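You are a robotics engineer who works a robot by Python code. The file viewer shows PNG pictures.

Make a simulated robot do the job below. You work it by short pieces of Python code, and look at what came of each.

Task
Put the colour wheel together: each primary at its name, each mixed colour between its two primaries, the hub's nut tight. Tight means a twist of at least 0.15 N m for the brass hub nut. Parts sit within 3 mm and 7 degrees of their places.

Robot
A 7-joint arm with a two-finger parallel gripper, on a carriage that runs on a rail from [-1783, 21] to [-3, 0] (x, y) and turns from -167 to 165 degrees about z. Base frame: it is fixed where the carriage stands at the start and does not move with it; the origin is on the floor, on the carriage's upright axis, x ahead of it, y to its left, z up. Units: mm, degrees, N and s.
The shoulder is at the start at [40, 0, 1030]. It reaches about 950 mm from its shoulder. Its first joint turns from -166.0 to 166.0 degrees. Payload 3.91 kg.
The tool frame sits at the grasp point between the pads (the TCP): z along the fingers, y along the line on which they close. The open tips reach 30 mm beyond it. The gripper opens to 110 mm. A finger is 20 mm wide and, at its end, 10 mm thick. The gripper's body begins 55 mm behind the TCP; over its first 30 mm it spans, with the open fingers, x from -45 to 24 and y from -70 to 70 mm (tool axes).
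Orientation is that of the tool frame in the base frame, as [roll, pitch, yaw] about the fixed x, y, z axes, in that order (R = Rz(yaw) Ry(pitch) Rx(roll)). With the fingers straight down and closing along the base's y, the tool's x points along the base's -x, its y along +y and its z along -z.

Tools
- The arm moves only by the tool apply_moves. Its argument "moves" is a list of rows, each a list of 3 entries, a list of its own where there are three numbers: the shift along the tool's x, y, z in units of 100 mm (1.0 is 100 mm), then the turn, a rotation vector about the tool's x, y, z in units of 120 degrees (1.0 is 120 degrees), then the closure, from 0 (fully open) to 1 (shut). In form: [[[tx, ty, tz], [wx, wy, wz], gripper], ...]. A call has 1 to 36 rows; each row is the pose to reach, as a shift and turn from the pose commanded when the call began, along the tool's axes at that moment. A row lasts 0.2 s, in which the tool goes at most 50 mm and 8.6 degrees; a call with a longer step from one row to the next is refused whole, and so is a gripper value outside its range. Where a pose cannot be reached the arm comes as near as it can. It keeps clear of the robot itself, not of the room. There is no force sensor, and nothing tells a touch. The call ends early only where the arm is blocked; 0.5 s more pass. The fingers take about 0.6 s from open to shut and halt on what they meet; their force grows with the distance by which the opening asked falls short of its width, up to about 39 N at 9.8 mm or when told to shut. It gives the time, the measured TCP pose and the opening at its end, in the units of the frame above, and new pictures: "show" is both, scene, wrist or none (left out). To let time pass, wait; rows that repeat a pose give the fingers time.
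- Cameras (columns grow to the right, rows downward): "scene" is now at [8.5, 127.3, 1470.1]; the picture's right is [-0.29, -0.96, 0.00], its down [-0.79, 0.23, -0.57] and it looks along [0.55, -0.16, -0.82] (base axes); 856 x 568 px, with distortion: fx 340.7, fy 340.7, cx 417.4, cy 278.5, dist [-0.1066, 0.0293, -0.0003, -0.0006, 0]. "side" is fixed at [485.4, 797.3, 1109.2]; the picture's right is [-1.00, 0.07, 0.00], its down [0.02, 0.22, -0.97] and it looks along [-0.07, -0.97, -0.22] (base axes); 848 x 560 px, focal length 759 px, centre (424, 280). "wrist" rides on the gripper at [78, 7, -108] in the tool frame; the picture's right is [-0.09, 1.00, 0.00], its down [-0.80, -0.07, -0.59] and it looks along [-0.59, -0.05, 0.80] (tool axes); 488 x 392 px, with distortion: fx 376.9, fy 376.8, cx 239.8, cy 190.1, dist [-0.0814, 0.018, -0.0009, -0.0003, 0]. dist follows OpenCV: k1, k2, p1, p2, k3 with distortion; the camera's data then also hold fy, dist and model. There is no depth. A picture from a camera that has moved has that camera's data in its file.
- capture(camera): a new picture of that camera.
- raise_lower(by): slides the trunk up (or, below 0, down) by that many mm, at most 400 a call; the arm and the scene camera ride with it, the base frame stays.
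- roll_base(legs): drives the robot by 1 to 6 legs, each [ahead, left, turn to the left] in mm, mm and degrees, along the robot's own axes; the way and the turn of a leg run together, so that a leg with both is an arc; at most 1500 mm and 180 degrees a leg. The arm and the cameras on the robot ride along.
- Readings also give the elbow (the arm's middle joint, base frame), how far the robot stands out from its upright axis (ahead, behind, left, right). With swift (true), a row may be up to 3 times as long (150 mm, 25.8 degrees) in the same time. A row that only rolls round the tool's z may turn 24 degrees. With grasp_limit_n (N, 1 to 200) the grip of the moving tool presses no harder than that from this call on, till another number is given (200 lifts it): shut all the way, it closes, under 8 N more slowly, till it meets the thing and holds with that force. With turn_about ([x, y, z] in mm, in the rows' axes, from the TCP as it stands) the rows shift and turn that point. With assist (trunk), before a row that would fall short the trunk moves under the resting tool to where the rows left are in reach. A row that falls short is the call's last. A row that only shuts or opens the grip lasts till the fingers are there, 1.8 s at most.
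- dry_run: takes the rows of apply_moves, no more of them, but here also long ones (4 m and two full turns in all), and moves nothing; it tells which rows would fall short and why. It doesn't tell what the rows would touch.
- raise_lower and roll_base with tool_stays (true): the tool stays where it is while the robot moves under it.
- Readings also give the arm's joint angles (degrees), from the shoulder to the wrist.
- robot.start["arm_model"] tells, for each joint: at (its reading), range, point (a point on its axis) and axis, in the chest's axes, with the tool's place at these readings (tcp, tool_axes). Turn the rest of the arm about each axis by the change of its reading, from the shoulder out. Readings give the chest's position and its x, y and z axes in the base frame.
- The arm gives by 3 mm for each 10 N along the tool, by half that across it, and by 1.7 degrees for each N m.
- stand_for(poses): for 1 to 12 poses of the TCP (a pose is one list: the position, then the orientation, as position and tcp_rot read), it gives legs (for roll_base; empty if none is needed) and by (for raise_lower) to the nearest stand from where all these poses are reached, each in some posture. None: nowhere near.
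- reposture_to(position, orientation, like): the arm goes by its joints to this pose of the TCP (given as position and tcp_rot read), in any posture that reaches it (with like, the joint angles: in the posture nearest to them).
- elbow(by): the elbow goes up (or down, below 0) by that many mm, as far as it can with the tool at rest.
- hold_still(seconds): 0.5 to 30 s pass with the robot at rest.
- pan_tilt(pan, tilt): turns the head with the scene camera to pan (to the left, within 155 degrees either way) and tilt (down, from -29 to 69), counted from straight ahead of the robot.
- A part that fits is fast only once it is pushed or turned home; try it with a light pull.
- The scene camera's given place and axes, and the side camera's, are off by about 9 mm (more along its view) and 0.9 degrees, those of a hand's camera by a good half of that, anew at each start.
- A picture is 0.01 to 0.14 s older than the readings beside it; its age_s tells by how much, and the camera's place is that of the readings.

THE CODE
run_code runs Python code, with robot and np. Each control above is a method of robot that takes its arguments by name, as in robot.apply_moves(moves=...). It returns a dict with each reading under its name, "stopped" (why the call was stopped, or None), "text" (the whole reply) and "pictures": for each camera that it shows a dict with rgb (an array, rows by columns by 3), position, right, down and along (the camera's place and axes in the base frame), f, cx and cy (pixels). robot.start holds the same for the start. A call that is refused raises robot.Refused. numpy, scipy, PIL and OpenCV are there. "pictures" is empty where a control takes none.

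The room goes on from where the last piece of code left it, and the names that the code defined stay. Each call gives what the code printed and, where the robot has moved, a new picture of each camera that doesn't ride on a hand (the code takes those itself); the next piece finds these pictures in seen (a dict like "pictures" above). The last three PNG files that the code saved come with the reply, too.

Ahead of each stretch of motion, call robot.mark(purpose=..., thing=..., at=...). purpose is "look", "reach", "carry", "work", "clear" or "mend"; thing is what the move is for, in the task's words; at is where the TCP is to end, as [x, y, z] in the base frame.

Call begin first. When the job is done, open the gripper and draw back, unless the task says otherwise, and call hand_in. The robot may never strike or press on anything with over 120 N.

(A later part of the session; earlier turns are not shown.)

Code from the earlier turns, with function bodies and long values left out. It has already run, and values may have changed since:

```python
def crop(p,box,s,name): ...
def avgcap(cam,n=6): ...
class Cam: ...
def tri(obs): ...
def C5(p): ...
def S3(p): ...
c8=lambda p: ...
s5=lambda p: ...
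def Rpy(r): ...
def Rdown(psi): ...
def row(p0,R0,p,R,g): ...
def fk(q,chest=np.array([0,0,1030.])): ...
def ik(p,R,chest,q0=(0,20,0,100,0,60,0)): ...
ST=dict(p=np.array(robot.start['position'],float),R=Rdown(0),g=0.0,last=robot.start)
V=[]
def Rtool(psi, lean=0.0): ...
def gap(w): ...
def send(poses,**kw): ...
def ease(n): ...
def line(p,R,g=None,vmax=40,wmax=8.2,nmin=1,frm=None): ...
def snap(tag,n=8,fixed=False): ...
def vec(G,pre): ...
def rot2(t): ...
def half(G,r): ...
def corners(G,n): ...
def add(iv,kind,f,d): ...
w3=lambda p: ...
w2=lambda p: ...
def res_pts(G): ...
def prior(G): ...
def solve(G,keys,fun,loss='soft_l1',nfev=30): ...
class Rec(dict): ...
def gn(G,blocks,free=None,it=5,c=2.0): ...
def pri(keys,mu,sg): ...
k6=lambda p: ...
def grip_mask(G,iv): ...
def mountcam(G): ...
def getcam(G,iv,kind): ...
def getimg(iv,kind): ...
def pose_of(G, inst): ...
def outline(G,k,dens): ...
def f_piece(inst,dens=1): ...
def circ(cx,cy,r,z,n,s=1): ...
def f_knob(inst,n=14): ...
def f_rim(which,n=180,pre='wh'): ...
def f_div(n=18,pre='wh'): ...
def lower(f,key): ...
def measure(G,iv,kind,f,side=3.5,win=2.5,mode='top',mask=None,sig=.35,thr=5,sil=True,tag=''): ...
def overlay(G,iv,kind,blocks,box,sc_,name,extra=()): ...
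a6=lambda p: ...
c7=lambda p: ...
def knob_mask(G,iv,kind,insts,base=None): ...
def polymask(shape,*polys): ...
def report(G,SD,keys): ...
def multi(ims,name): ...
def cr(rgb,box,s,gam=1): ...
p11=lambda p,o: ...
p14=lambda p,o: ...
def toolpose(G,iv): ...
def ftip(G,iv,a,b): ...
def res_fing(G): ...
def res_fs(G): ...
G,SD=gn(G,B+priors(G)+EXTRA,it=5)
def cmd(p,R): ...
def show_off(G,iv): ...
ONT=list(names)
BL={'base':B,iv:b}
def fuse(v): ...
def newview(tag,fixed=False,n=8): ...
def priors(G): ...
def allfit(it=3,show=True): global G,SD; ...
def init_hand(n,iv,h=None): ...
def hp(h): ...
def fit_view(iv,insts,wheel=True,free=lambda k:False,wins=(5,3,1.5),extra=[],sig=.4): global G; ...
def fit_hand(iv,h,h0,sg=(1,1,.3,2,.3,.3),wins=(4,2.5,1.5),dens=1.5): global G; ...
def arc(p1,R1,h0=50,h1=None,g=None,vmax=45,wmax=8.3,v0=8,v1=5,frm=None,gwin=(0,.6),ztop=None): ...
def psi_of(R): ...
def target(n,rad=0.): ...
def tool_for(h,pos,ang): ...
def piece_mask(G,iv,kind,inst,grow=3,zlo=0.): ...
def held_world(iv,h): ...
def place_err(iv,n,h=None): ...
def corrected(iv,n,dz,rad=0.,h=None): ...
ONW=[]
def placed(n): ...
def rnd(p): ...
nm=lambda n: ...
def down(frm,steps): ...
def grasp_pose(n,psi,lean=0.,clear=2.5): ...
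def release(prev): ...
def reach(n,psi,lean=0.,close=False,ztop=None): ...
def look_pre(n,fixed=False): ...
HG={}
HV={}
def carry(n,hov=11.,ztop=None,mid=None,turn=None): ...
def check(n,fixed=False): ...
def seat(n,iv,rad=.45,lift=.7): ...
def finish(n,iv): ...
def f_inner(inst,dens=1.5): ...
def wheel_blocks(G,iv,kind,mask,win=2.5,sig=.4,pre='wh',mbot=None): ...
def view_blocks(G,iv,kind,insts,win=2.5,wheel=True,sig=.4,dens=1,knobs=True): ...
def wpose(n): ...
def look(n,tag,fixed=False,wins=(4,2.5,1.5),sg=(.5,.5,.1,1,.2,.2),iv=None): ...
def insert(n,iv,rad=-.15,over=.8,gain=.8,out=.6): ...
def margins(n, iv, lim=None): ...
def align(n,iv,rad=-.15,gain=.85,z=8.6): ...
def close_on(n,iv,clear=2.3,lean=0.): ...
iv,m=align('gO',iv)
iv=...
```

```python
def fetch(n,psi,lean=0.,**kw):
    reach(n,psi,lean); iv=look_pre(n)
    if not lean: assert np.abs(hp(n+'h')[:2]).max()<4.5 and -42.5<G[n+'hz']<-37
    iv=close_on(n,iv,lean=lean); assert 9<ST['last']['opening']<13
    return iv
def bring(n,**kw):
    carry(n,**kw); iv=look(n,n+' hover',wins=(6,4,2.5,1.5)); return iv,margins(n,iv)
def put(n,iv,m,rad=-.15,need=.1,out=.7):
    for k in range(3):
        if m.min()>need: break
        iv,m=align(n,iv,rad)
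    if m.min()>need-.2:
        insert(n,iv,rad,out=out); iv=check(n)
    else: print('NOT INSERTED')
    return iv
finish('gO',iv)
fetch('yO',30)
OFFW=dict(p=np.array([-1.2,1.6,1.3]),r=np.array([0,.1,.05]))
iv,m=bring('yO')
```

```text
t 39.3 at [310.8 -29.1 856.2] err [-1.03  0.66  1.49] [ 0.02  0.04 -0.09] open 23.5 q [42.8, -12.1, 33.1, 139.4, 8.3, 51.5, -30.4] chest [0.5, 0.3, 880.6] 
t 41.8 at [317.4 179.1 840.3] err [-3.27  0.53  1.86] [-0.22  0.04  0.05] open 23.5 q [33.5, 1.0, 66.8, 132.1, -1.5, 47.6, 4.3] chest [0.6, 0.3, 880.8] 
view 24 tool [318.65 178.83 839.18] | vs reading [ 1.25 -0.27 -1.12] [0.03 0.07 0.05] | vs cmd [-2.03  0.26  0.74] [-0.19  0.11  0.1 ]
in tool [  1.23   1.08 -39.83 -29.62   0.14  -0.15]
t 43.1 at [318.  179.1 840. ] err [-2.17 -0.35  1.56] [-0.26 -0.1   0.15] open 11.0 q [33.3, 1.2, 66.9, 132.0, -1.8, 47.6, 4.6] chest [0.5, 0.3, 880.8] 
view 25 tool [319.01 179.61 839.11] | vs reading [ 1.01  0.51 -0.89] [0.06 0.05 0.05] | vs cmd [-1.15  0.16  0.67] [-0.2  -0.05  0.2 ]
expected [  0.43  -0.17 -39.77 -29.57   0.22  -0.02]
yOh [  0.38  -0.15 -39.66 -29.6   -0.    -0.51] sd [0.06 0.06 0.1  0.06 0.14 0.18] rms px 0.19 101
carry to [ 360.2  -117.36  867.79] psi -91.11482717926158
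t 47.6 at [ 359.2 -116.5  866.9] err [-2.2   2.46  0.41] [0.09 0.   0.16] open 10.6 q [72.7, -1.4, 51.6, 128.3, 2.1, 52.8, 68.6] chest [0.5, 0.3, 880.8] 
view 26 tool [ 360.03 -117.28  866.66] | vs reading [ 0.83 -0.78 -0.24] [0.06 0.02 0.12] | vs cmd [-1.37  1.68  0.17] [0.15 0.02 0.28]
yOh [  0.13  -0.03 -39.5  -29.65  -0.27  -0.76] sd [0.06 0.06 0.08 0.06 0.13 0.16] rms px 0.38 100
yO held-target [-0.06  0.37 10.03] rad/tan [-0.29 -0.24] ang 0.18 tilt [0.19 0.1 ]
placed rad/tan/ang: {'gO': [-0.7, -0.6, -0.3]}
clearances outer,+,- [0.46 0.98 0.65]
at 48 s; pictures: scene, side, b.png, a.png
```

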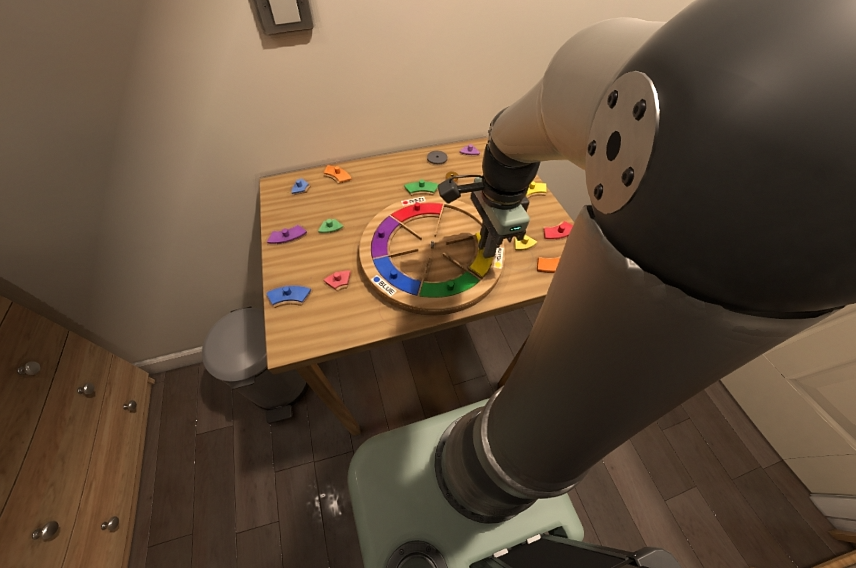

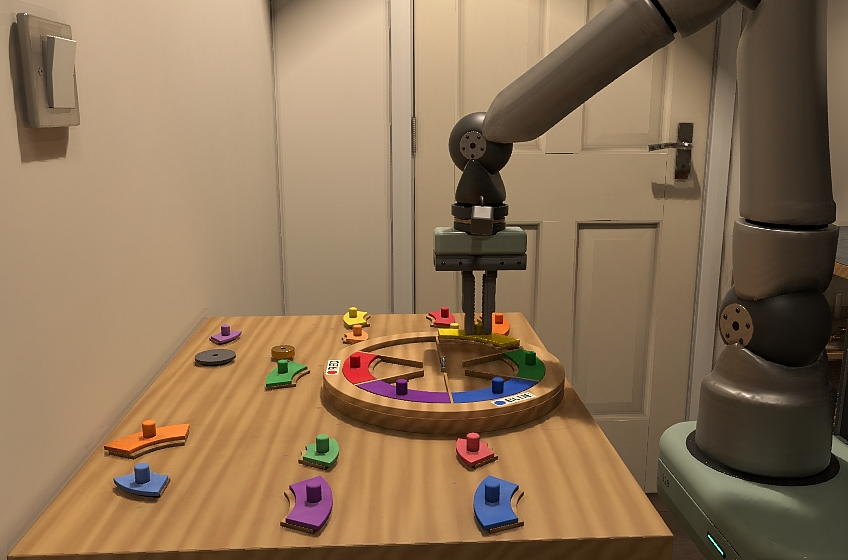

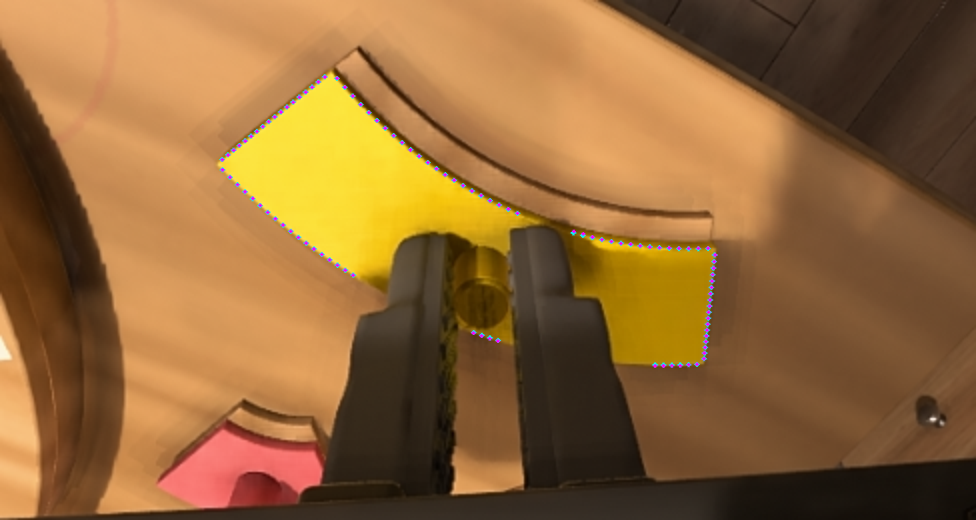

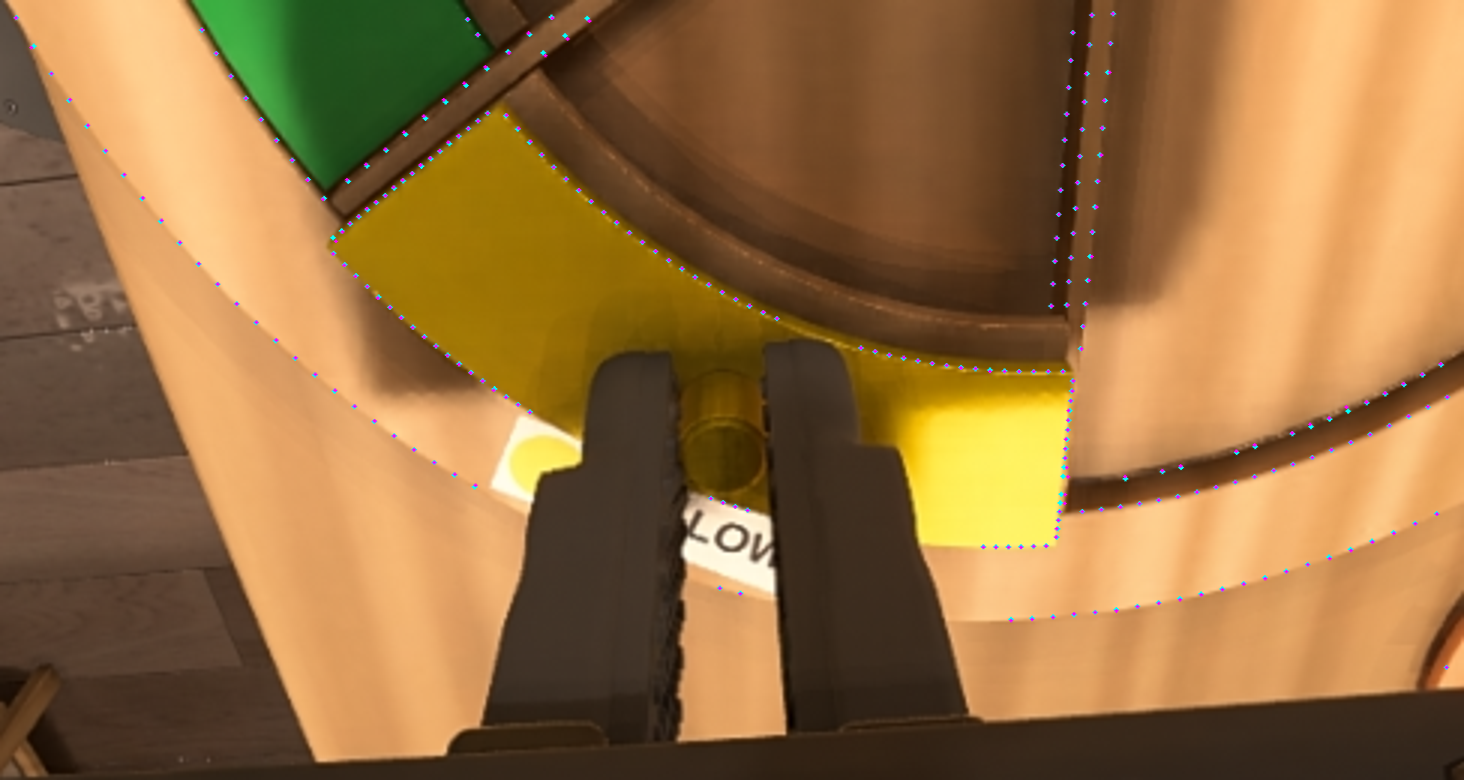

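```python
iv=put('yO',iv,m,rad=-.2,out=.9)
```

```text
t 48.6 at [ 359.2 -118.1  857.3] err [-1.87  1.8   1.65] [ 0.19 -0.   -0.05] open 10.6 q [72.3, 0.1, 51.8, 129.1, 0.9, 51.1, 70.2] chest [0.5, 0.4, 880.9] 
view 27 tool [ 359.9  -117.43  857.16] | vs reading [ 0.7   0.67 -0.14] [ 0.12 -0.03  0.02] | vs cmd [-1.17  2.47  1.51] [ 0.31 -0.03 -0.03]
yO held-target [-0.15  0.34  0.54] rad/tan [-0.21 -0.3 ] ang -0.32 tilt [ 0.15 -0.06]
at 49 s; pictures: scene, side, a.png
```

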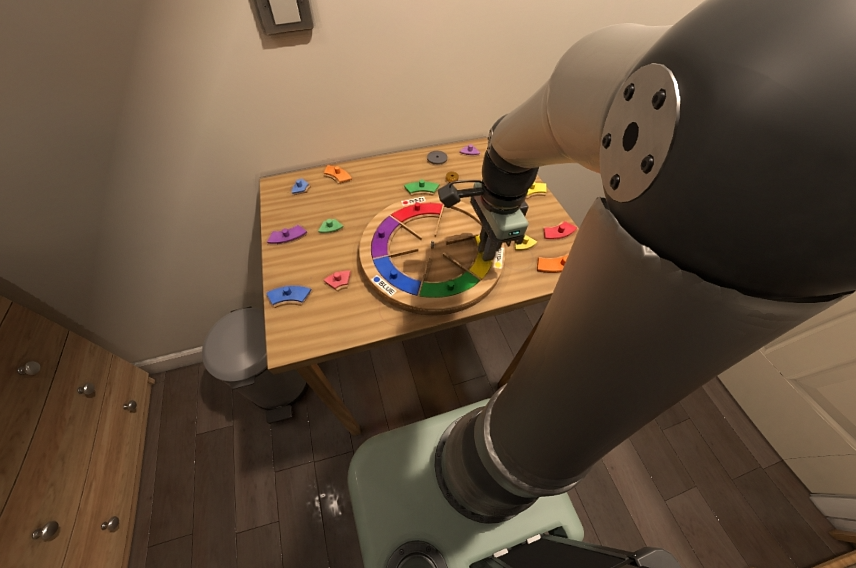

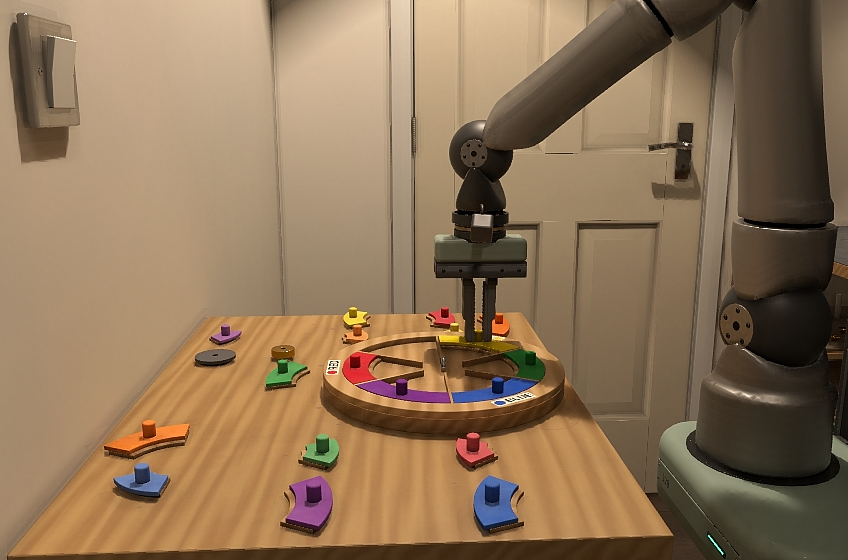

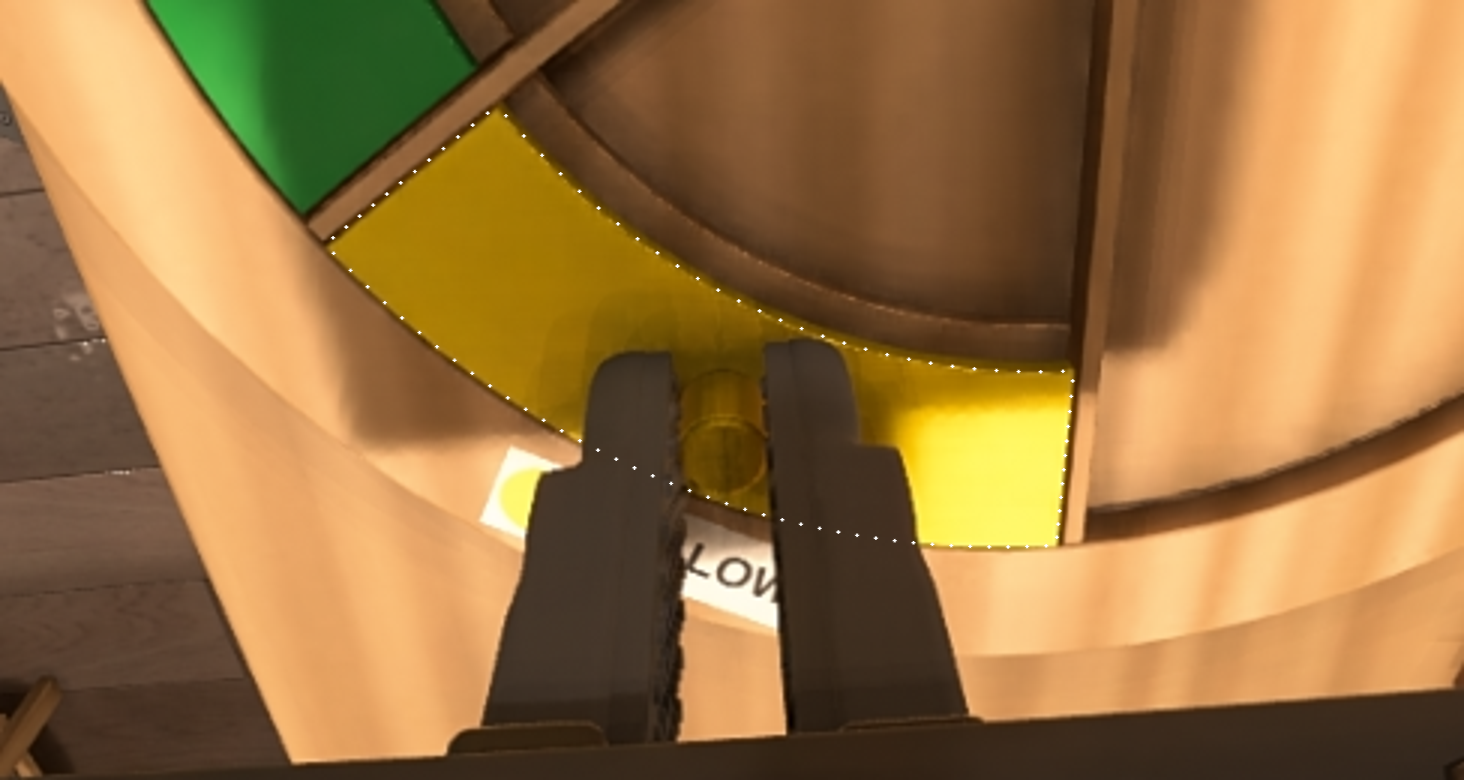

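```python
for i in range(6): G['c7_%d'%i]=0.
V[7]['mC']=polymask((568,856),[(345,120),(345,265),(440,265),(440,170),(575,225),(578,275),(480,400),(480,568),(856,568),(856,0),(400,0)])
for win in (2.5,1.5):
    b7=view_blocks(G,7,'C',['oO','rM','yI','bM','pM','gI','rI','bI','oM'],win=win,wheel=False,sig=.6,dens=.6)
    G,_=gn(G,b7+[pri(k6('c7_'),0,[.8,.8,.8,.1,.1,.1])],free=lambda k:k.startswith('c7_') or k[:-1]=='oO')
print([G['oO'+a] for a in 'xyt'])
BL['c7']=b7
finish('yO',iv)
allfit(2); print([(G['oO'+a],SD['oO'+a]) for a in 'xyt'])
fetch('oO',-40)
iv,m=bring('oO')
```

```text
[311.00737032519714, -266.0908131021778, 179.5769468343309]
t 49.1 at [ 359.  -118.9  855.6] err [-2.07  1.   -0.05] [ 0.29 -0.    0.05] open 23.8 q [72.4, 0.2, 51.7, 129.2, 0.8, 50.9, 70.2] chest [0.5, 0.3, 880.8] 
zt=799.40(0.43) H=7.64(0.11) hk=13.31(0.05) rk=5.72(0.03) g=2.24(0.12) Or1=86.56(0.25) Or2=115.76(0.25) Mr1=56.70(0.25) Mr2=86.02(0.26) Ir1=26.76(0.25) Ir2=56.02(0.25) Ork=101.39(0.27) Mrk=71.31(0.27) Irk=41.51(0.25) whx=411.87(0.17) why=-30.11(0.14) wht=-0.73(0.04) Rin=116.35(0.07) Rout=137.52(0.09) hf=17.77(0.11) hr=7.60(0.07) hd=7.86(0.08) wd=1.34(0.02)
W [-1.95  2.21  2.88 -0.13  0.6  -0.2 ]
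[(311.12730571300153, np.float64(0.5245908357411367)), (-265.63782595415773, np.float64(0.7661805237178599)), (179.44828478799704, np.float64(0.7011361314990738))]
t 51.8 at [ 311.9 -266.9  839.8] err [-0.83  0.54  1.26] [-0.02  0.33 -0.15] open 23.8 q [81.6, 9.0, 40.1, 123.9, -7.8, 49.5, 3.6] chest [0.6, 0.2, 880.9] 
view 28 tool [ 312.3  -266.68  840.34] | vs reading [0.4  0.22 0.54] [ 0.05 -0.06  0.08] | vs cmd [-0.43  0.76  1.8 ] [ 0.03  0.28 -0.06]
in tool [  -2.36    1.11  -40.95 -140.1     0.13   -0.19]
t 53.2 at [ 311.  -266.2  839.7] err [-2.41  0.43  1.16] [-0.01  0.19  0.25] open 10.9 q [81.5, 9.0, 40.1, 124.0, -7.8, 49.4, 3.2] chest [0.5, 0.3, 880.9] 
view 29 tool [ 312.17 -265.87  839.89] | vs reading [1.17 0.33 0.19] [0.08 0.03 0.07] | vs cmd [-1.24  0.76  1.36] [0.06 0.22 0.32]
expected [  -2.31    0.72  -40.5  -140.89    0.06   -0.17]
oOh [  -3.73   -0.17  -40.4  -142.87    0.44   -0.37] sd [0.05 0.06 0.14 0.11 0.2  0.22] rms px 0.32 82
carry to [ 461.6  -114.62  868.55] psi 82.14597010061324
t 57.7 at [ 460.5 -113.8  868.5] err [-2.3   2.42  1.25] [-0.14  0.06 -0.19] open 10.7 q [66.3, 21.4, 61.7, 112.1, -22.7, 58.9, -76.3] chest [0.6, 0.3, 880.8] 
view 30 tool [ 461.64 -115.16  868.23] | vs reading [ 1.14 -1.36 -0.27] [-0.13  0.05 -0.01] | vs cmd [-1.16  1.06  0.99] [-0.27  0.12 -0.2 ]
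oOh [  -4.29    0.56  -40.31 -143.39    0.74   -0.57] sd [0.05 0.05 0.09 0.1  0.17 0.18] rms px 0.31 81
oO held-target [-0.84 -1.12 10.79] rad/tan [ 0.57 -1.29] ang -0.77 tilt [0.28 0.03]
placed rad/tan/ang: {'yO': [0.1, 0.1, 0.3]}
clearances outer,+,- [ 0.01  2.3  -0.29]
at 58 s; pictures: scene, side, b.png, a.png
```

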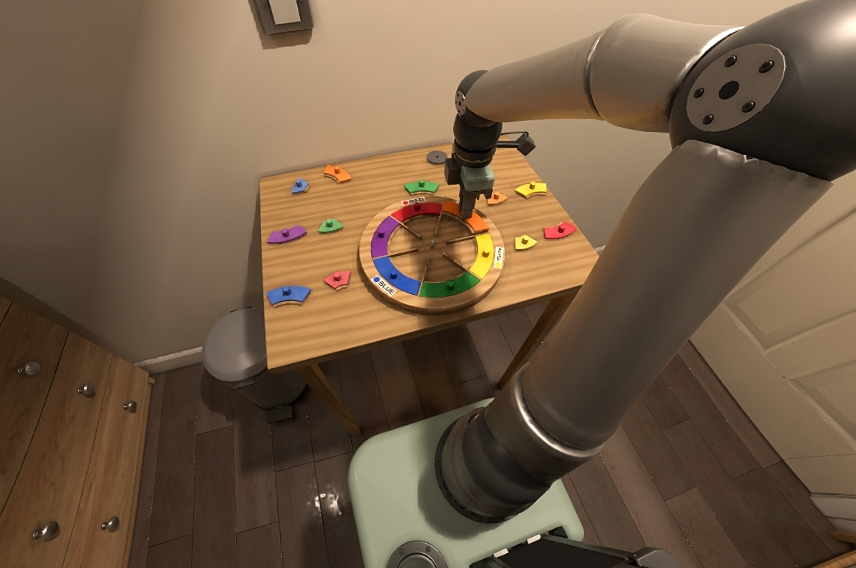

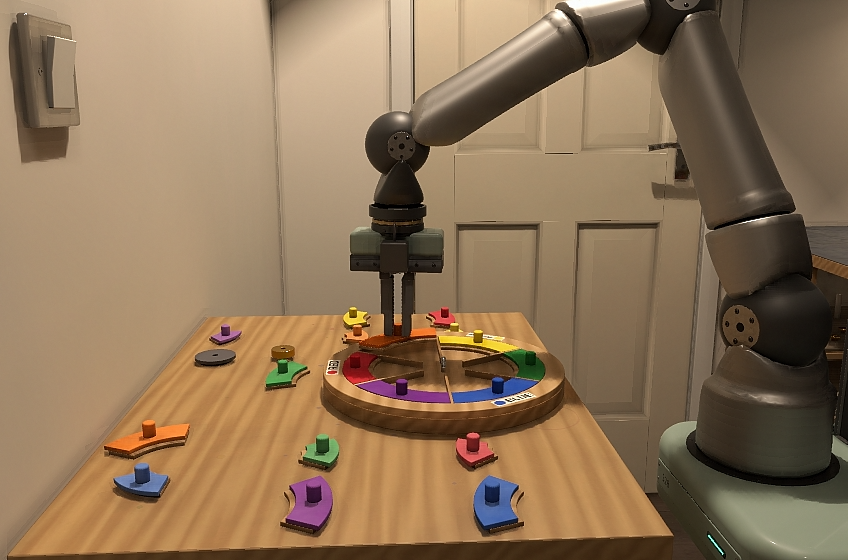

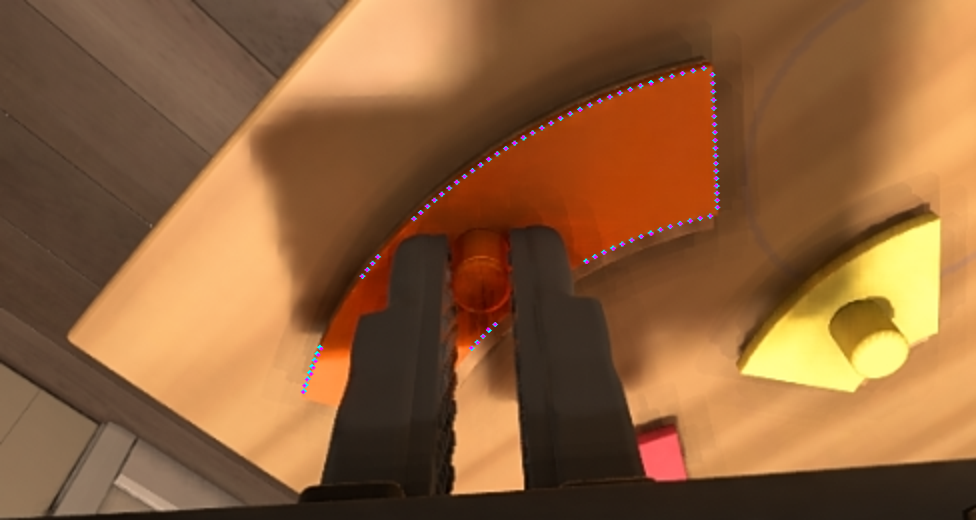

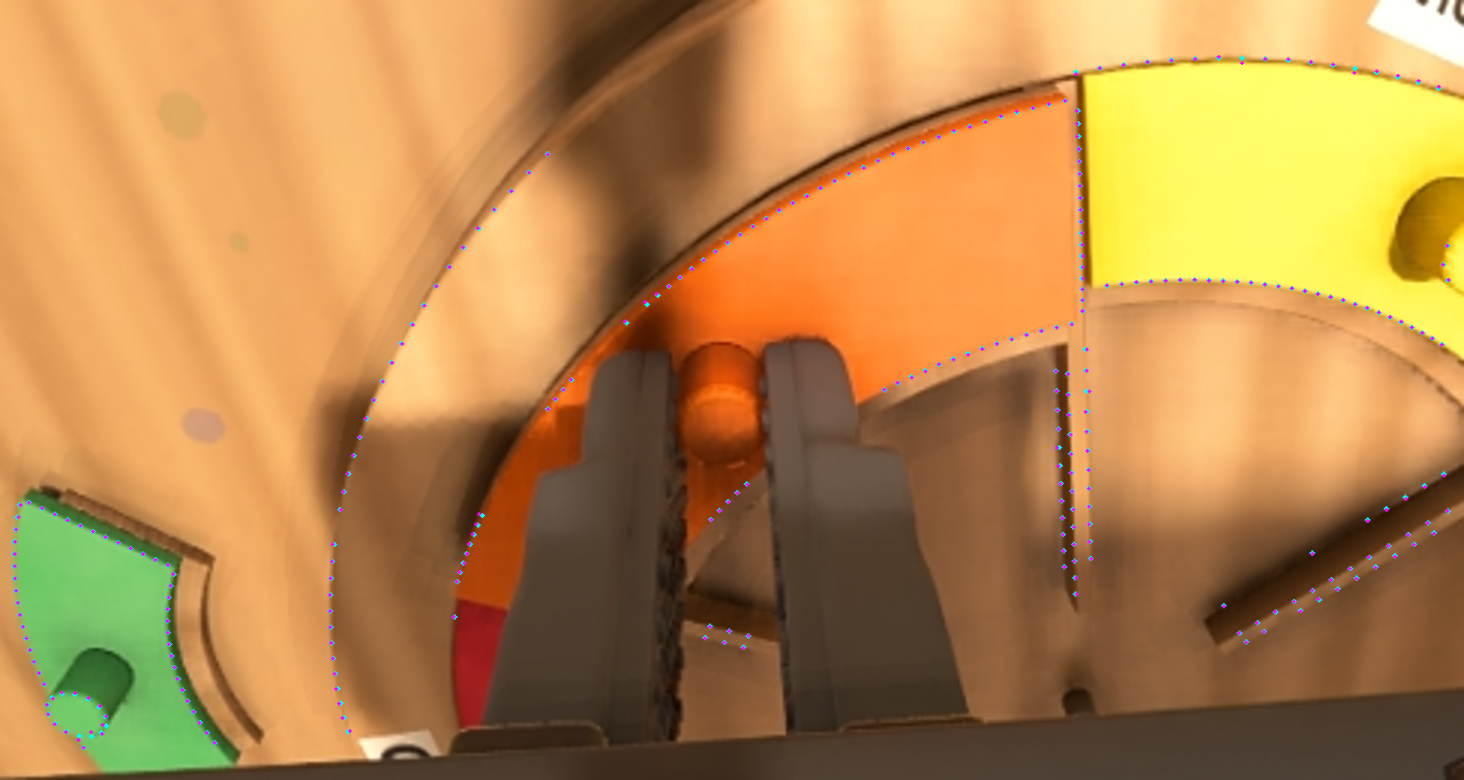

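```python
def sethp(h,x): G.update(dict(zip([h+a for a in 'xyztab'],map(float,x))))
def hand_overlay(iv,n,box,s,name):
    R,t=pose_of(G,n+'h'); P=outline(G,n[1],.6)[0]@R.T+t; K=circ(0,0,G['rk'],G['H']+G['hk'],10)[0]@R.T+t
    Rt,tt=toolpose(G,iv); overlay(G,iv,'W',[],box,s,name,extra=[P@Rt.T+tt,K@Rt.T+tt])
h0=HG['oO'].copy(); h0[1]=-.05; h0[4:]=(.06,-.3); sethp('oOh',h0)
bh=fit_hand(HV['oO'],'oOh',h0,sg=(1,.1,.15,3,.2,.2),wins=(2.5,1.5)); HG['oO']=hp('oOh')
hand_overlay(HV['oO'],'oO',(140,15,380,215),6,'b.png'); hand_overlay(iv,'oO',(140,15,380,215),6,'a.png')
place_err(iv,'oO'); m=margins('oO',iv)
```

```text
oOh [  -3.8    -0.14  -40.3  -143.      0.21   -0.48] sd [0.05 0.05 0.13 0.09 0.16 0.18] rms px 0.31 85
oO held-target [ 0.03 -0.77 10.8 ] rad/tan [ 0.68 -0.35] ang -0.37 tilt [-0.23  0.19]
clearances outer,+,- [-0.16  1.54  0.76]
at 58 s; pictures: b.png, a.png
```

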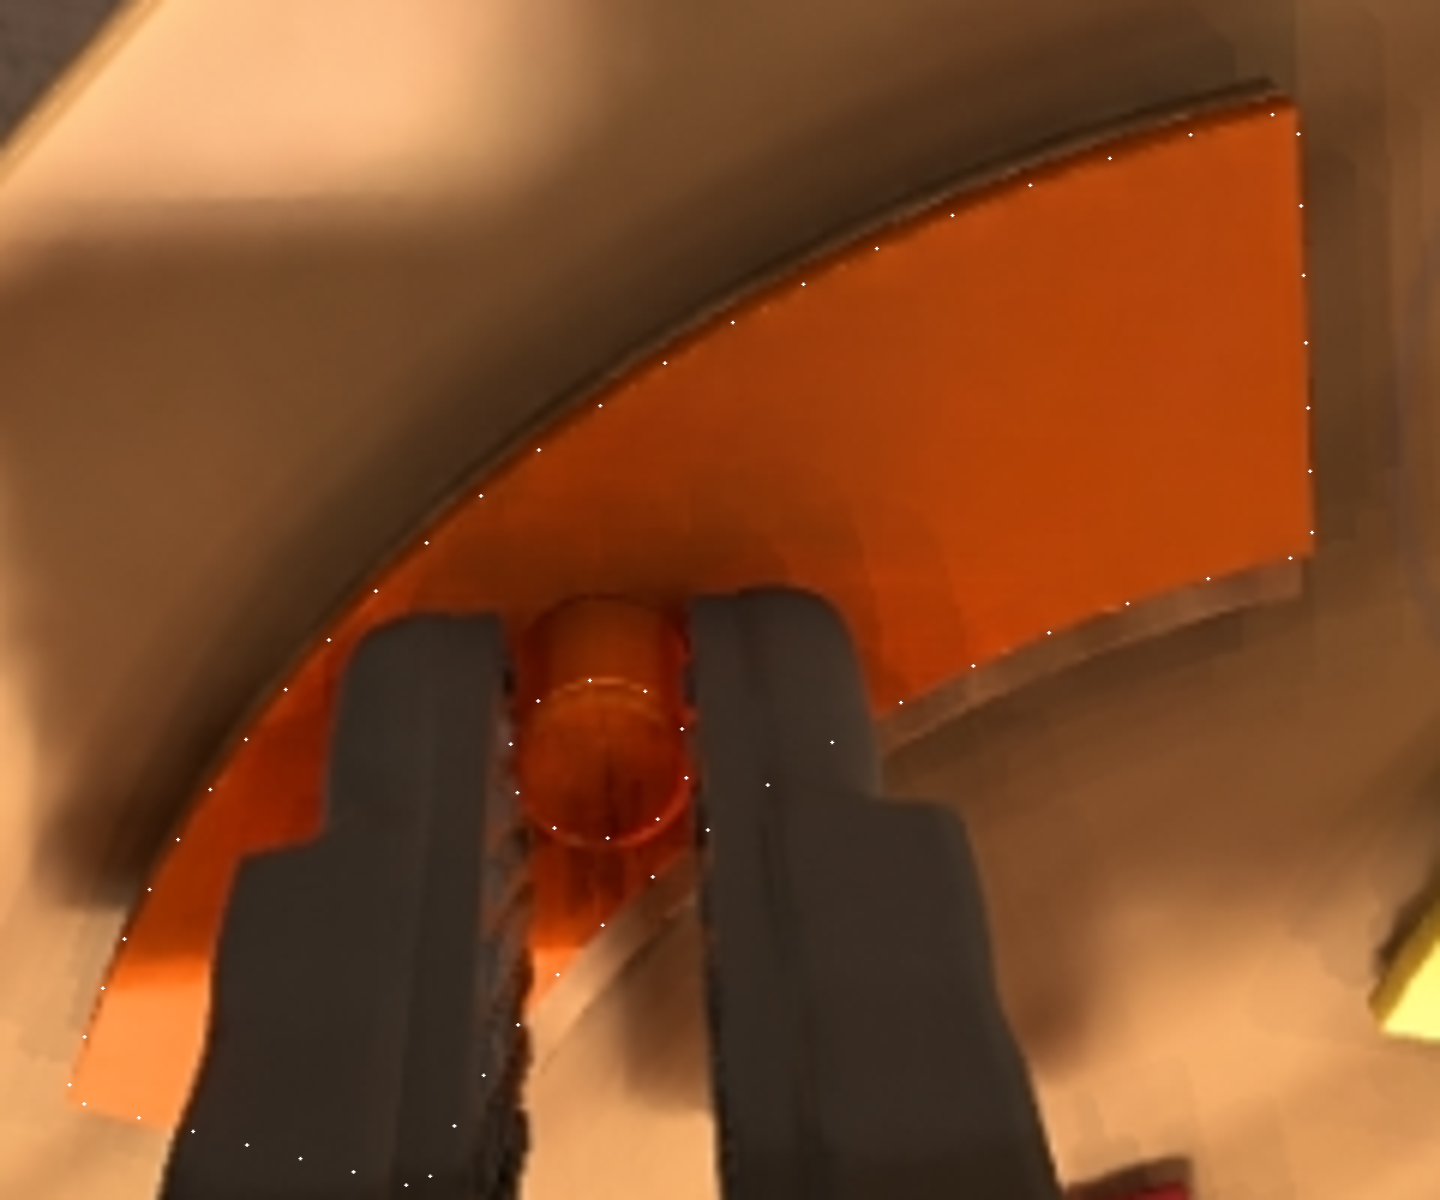

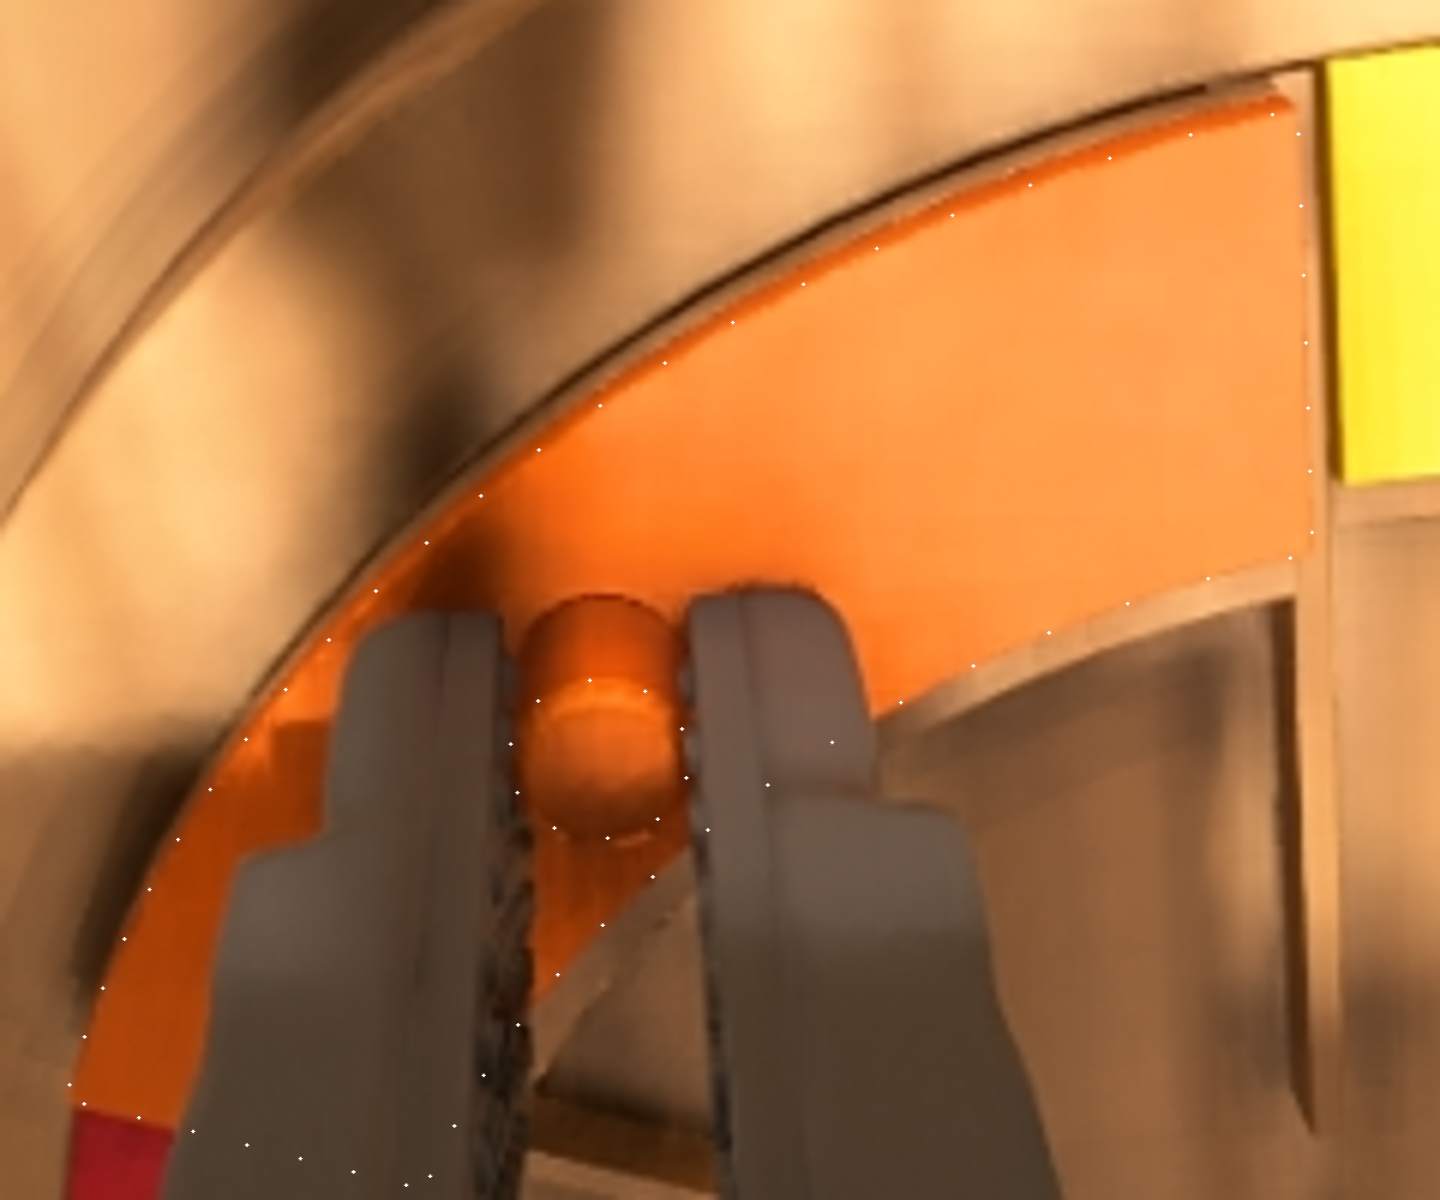

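```python
def look(n,tag,fixed=False,wins=(4,2.5,1.5),iv=None):
    if iv is None: iv=newview(tag,fixed)
    h=n+'h'; freep=list(ONW)
    b,_=fit_view(iv,ONT+ONW+[h],wins=wins,free=lambda k:k[:-1] in freep,extra=[pri([q+a for a in 'xyt'],[G[q+a] for a in 'xyt'],[.25,.25,.25]) for q in freep]); BL[iv]=b
    show_off(G,iv)
    bh=measure(G,iv,'H',f_piece(h,1.5),win=2.5,mask=knob_mask(G,iv,'W',[h],grip_mask(G,iv)),thr=3); e=np.abs(bh(G)/bh.W)
    print('in-hand edge residual px: median %.2f  80%% %.2f  n %d'%(np.median(e),np.percentile(e,80),len(e))); place_err(iv,n)
    print('placed rad/tan/ang:',{q[:2]:wpose(q[:2]).round(1).tolist() for q in ONW if any(x.tag==q for x in b)})
    overlay(G,iv,'W',b+[bh],(0,0,488,260),3,'a.png'); return iv
def close_on(n,iv,clear=2.3,lean=0.):
    Rt,tt=toolpose(G,iv); want,_=grasp_pose(n,psi_of(Rt),lean,clear); d=want-tt
    yv=Rt[:,1]; dy=d@yv; mv=yv*dy*(abs(dy)>1.3)+np.array([0,0,d[2]])*(d[2]<-1.5)
    p=ST['p']+mv; rows=[(p,ST['R'],gap(19))] if np.linalg.norm(mv)>0 else []
    send(rows+[(p,ST['R'],1.)])
    iv=newview(n+' grip'); ks=[n+a for a in 'xyt']; keep={k:G[k] for k in ks}
    ext=[pri(ks,[G[k] for k in ks],[1,1,2.])]
    fit_view(iv,ONT+ONW,wins=(6,4,2.5,1.5),free=lambda k:k in ks,extra=ext,sig=.35); show_off(G,iv)
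    h0=init_hand(n,iv); print('expected',h0); G.update(keep); ONT.remove(n)
    h0[1]=-.05; sethp(n+'h',h0)
    bh=fit_hand(iv,n+'h',h0,sg=(1,.12,.15,3,.2,.2),wins=(3,1.5)); HG[n]=hp(n+'h'); HV[n]=iv
    overlay(G,iv,'W',[bh],(0,0,488,260),2,'b.png'); return iv
iv=put('oO',iv,m,rad=-.2,out=.9)
```

```text
t 58.2 at [ 460.9 -114.1  866.6] err [-1.77  1.32  1.56] [-0.22  0.17 -0.07] open 10.9 q [66.4, 21.5, 61.7, 112.6, -22.9, 58.6, -76.5] chest [0.5, 0.3, 880.9] 
view 31 tool [ 460.09 -114.68  865.46] | vs reading [-0.81 -0.58 -1.14] [-0.07  0.04  0.05] | vs cmd [-2.58  0.74  0.42] [-0.29  0.21 -0.02]
in-hand edge residual px: median 0.41  80% 0.64  n 85
oO held-target [-1.55 -0.31  8.04] rad/tan [-0.49 -1.5 ] ang 0.18 tilt [-0.13  0.21]
placed rad/tan/ang: {'yO': [0.2, 0.1, 0.2]}
clearances outer,+,- [ 0.16  1.87 -0.65]
t 58.5 at [ 460.6 -114.   865.4] err [-3.32  1.01  0.36] [-0.22  0.17  0.11] open 10.8 q [66.1, 21.6, 61.6, 112.5, -23.0, 58.5, -76.4] chest [0.6, 0.3, 880.8] 
view 32 tool [ 461.37 -113.88  865.3 ] | vs reading [ 0.77  0.12 -0.1 ] [-0.07 -0.01  0.06] | vs cmd [-2.55  1.13  0.26] [-0.29  0.17  0.17]
in-hand edge residual px: median 0.43  80% 0.84  n 85
oO held-target [-0.24  0.49  7.87] rad/tan [-0.55  0.03] ang 0.19 tilt [-0.18  0.21]
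placed rad/tan/ang: {'yO': [0.2, 0.1, 0.2]}
clearances outer,+,- [0.93 0.51 0.65]
t 59.8 at [ 461.1 -114.7  858.5] err [-3.38  1.35  2.13] [-0.39  0.4  -0.19] open 10.7 q [65.1, 22.3, 60.7, 112.7, -23.9, 58.1, -75.2] chest [0.4, 0.3, 880.8] 
view 33 tool [ 461.81 -114.41  858.9 ] | vs reading [0.71 0.29 0.4 ] [ 0.03 -0.02  0.04] | vs cmd [-2.67  1.64  2.53] [-0.36  0.38 -0.15]
oO held-target [ 0.01 -0.09  1.48] rad/tan [ 0.08 -0.03] ang -0.33 tilt [0.04 0.28]
at 60 s; pictures: scene, side, a.png
```

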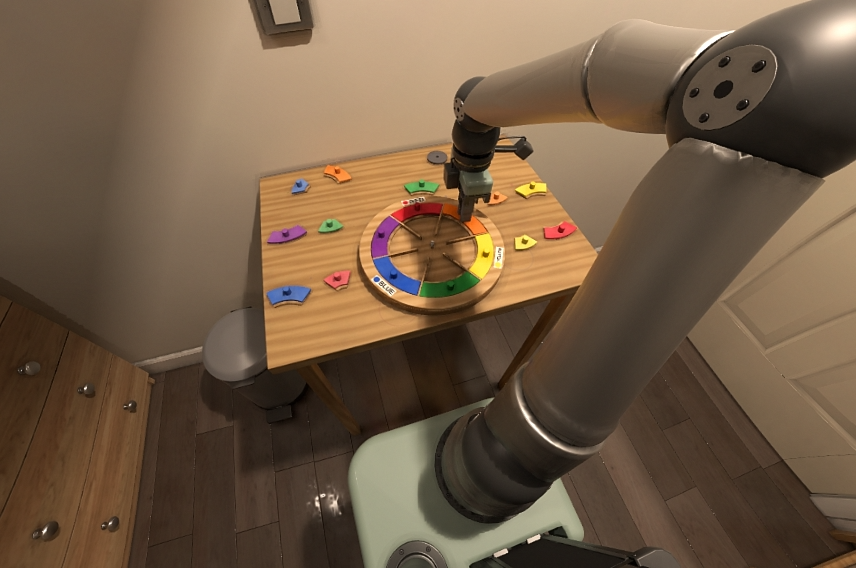

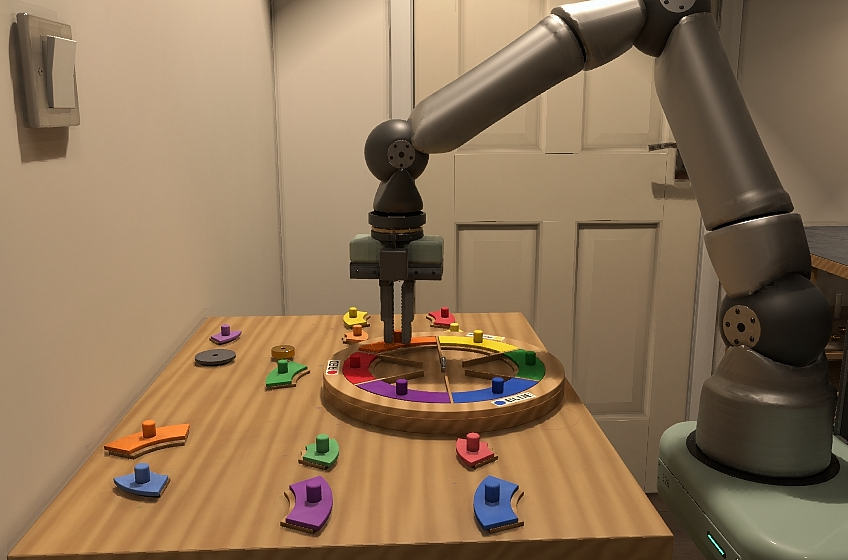

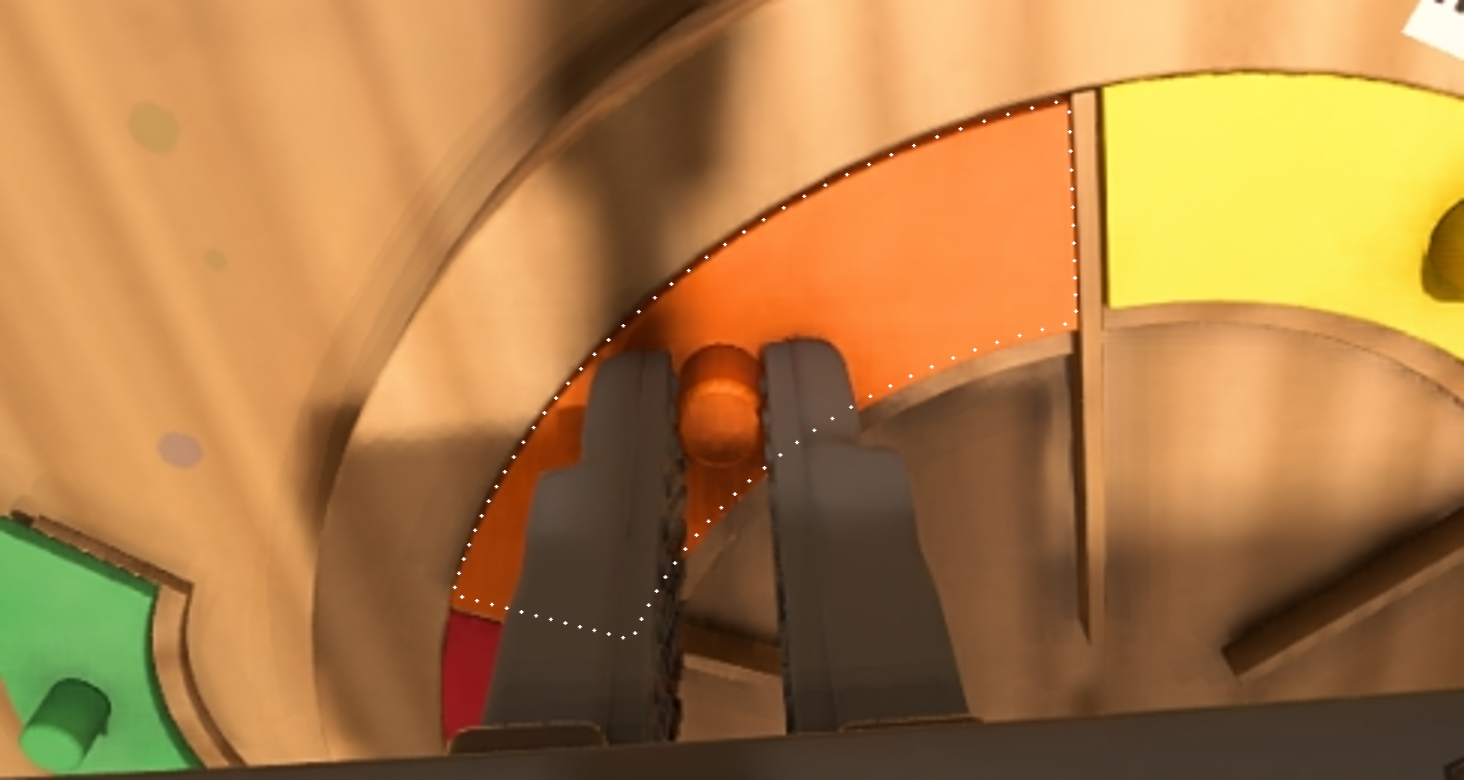

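```python
hg=HG['oO'].copy()
bh=fit_hand(iv,'oOh',hg,sg=(1,.15,.5,2,3,3),wins=(4,2.5,1.5))
R,t=held_world(iv,'oOh'); P=outline(G,'O',.25)[0]; P[:,2]=0; X=P@R.T+t; print(np.c_[X[:,:2],X[:,2]-G['zt']-G['hf']]); margins('oO',iv)
overlay(G,iv,'W',[bh],(140,15,380,225),6,'a.png')
s=avgcap('side',3); crop(s,(335,315,475,385),11,'b.png')
```

```text
oOh [  -3.66   -0.09  -39.85 -143.45    0.81   -5.34] sd [0.07 0.11 0.31 0.18 0.3  0.65] rms px 0.23 80
[[ 413.78 -143.97   -0.22]
 [ 426.39 -143.21   -0.14]
 [ 438.84 -141.08    0.04]
 [ 450.98 -137.61    0.33]
 [ 462.67 -132.85    0.73]
 [ 473.78 -126.84    1.22]
 [ 484.15 -119.66    1.81]
 [ 493.69 -111.4     2.48]
 [ 502.26 -102.15    3.24]
 [ 509.77  -92.02    4.06]
 [ 414.54 -114.86    2.13]
 [ 428.32 -113.53    2.25]
 [ 441.71 -110.01    2.55]
 [ 454.37 -104.42    3.01]
 [ 465.98  -96.88    3.63]
 [ 476.22  -87.6     4.39]
 [ 484.86  -76.81    5.27]
 [ 413.   -116.4     2.01]
 [ 412.66 -129.45    0.95]
 [ 412.32 -142.5    -0.1 ]
 [ 486.99  -76.36    5.31]
 [ 498.15  -83.18    4.77]
 [ 509.32  -90.      4.23]]
clearances outer,+,- [0.52 0.04 0.53]
at 60 s; pictures: a.png, b.png
```

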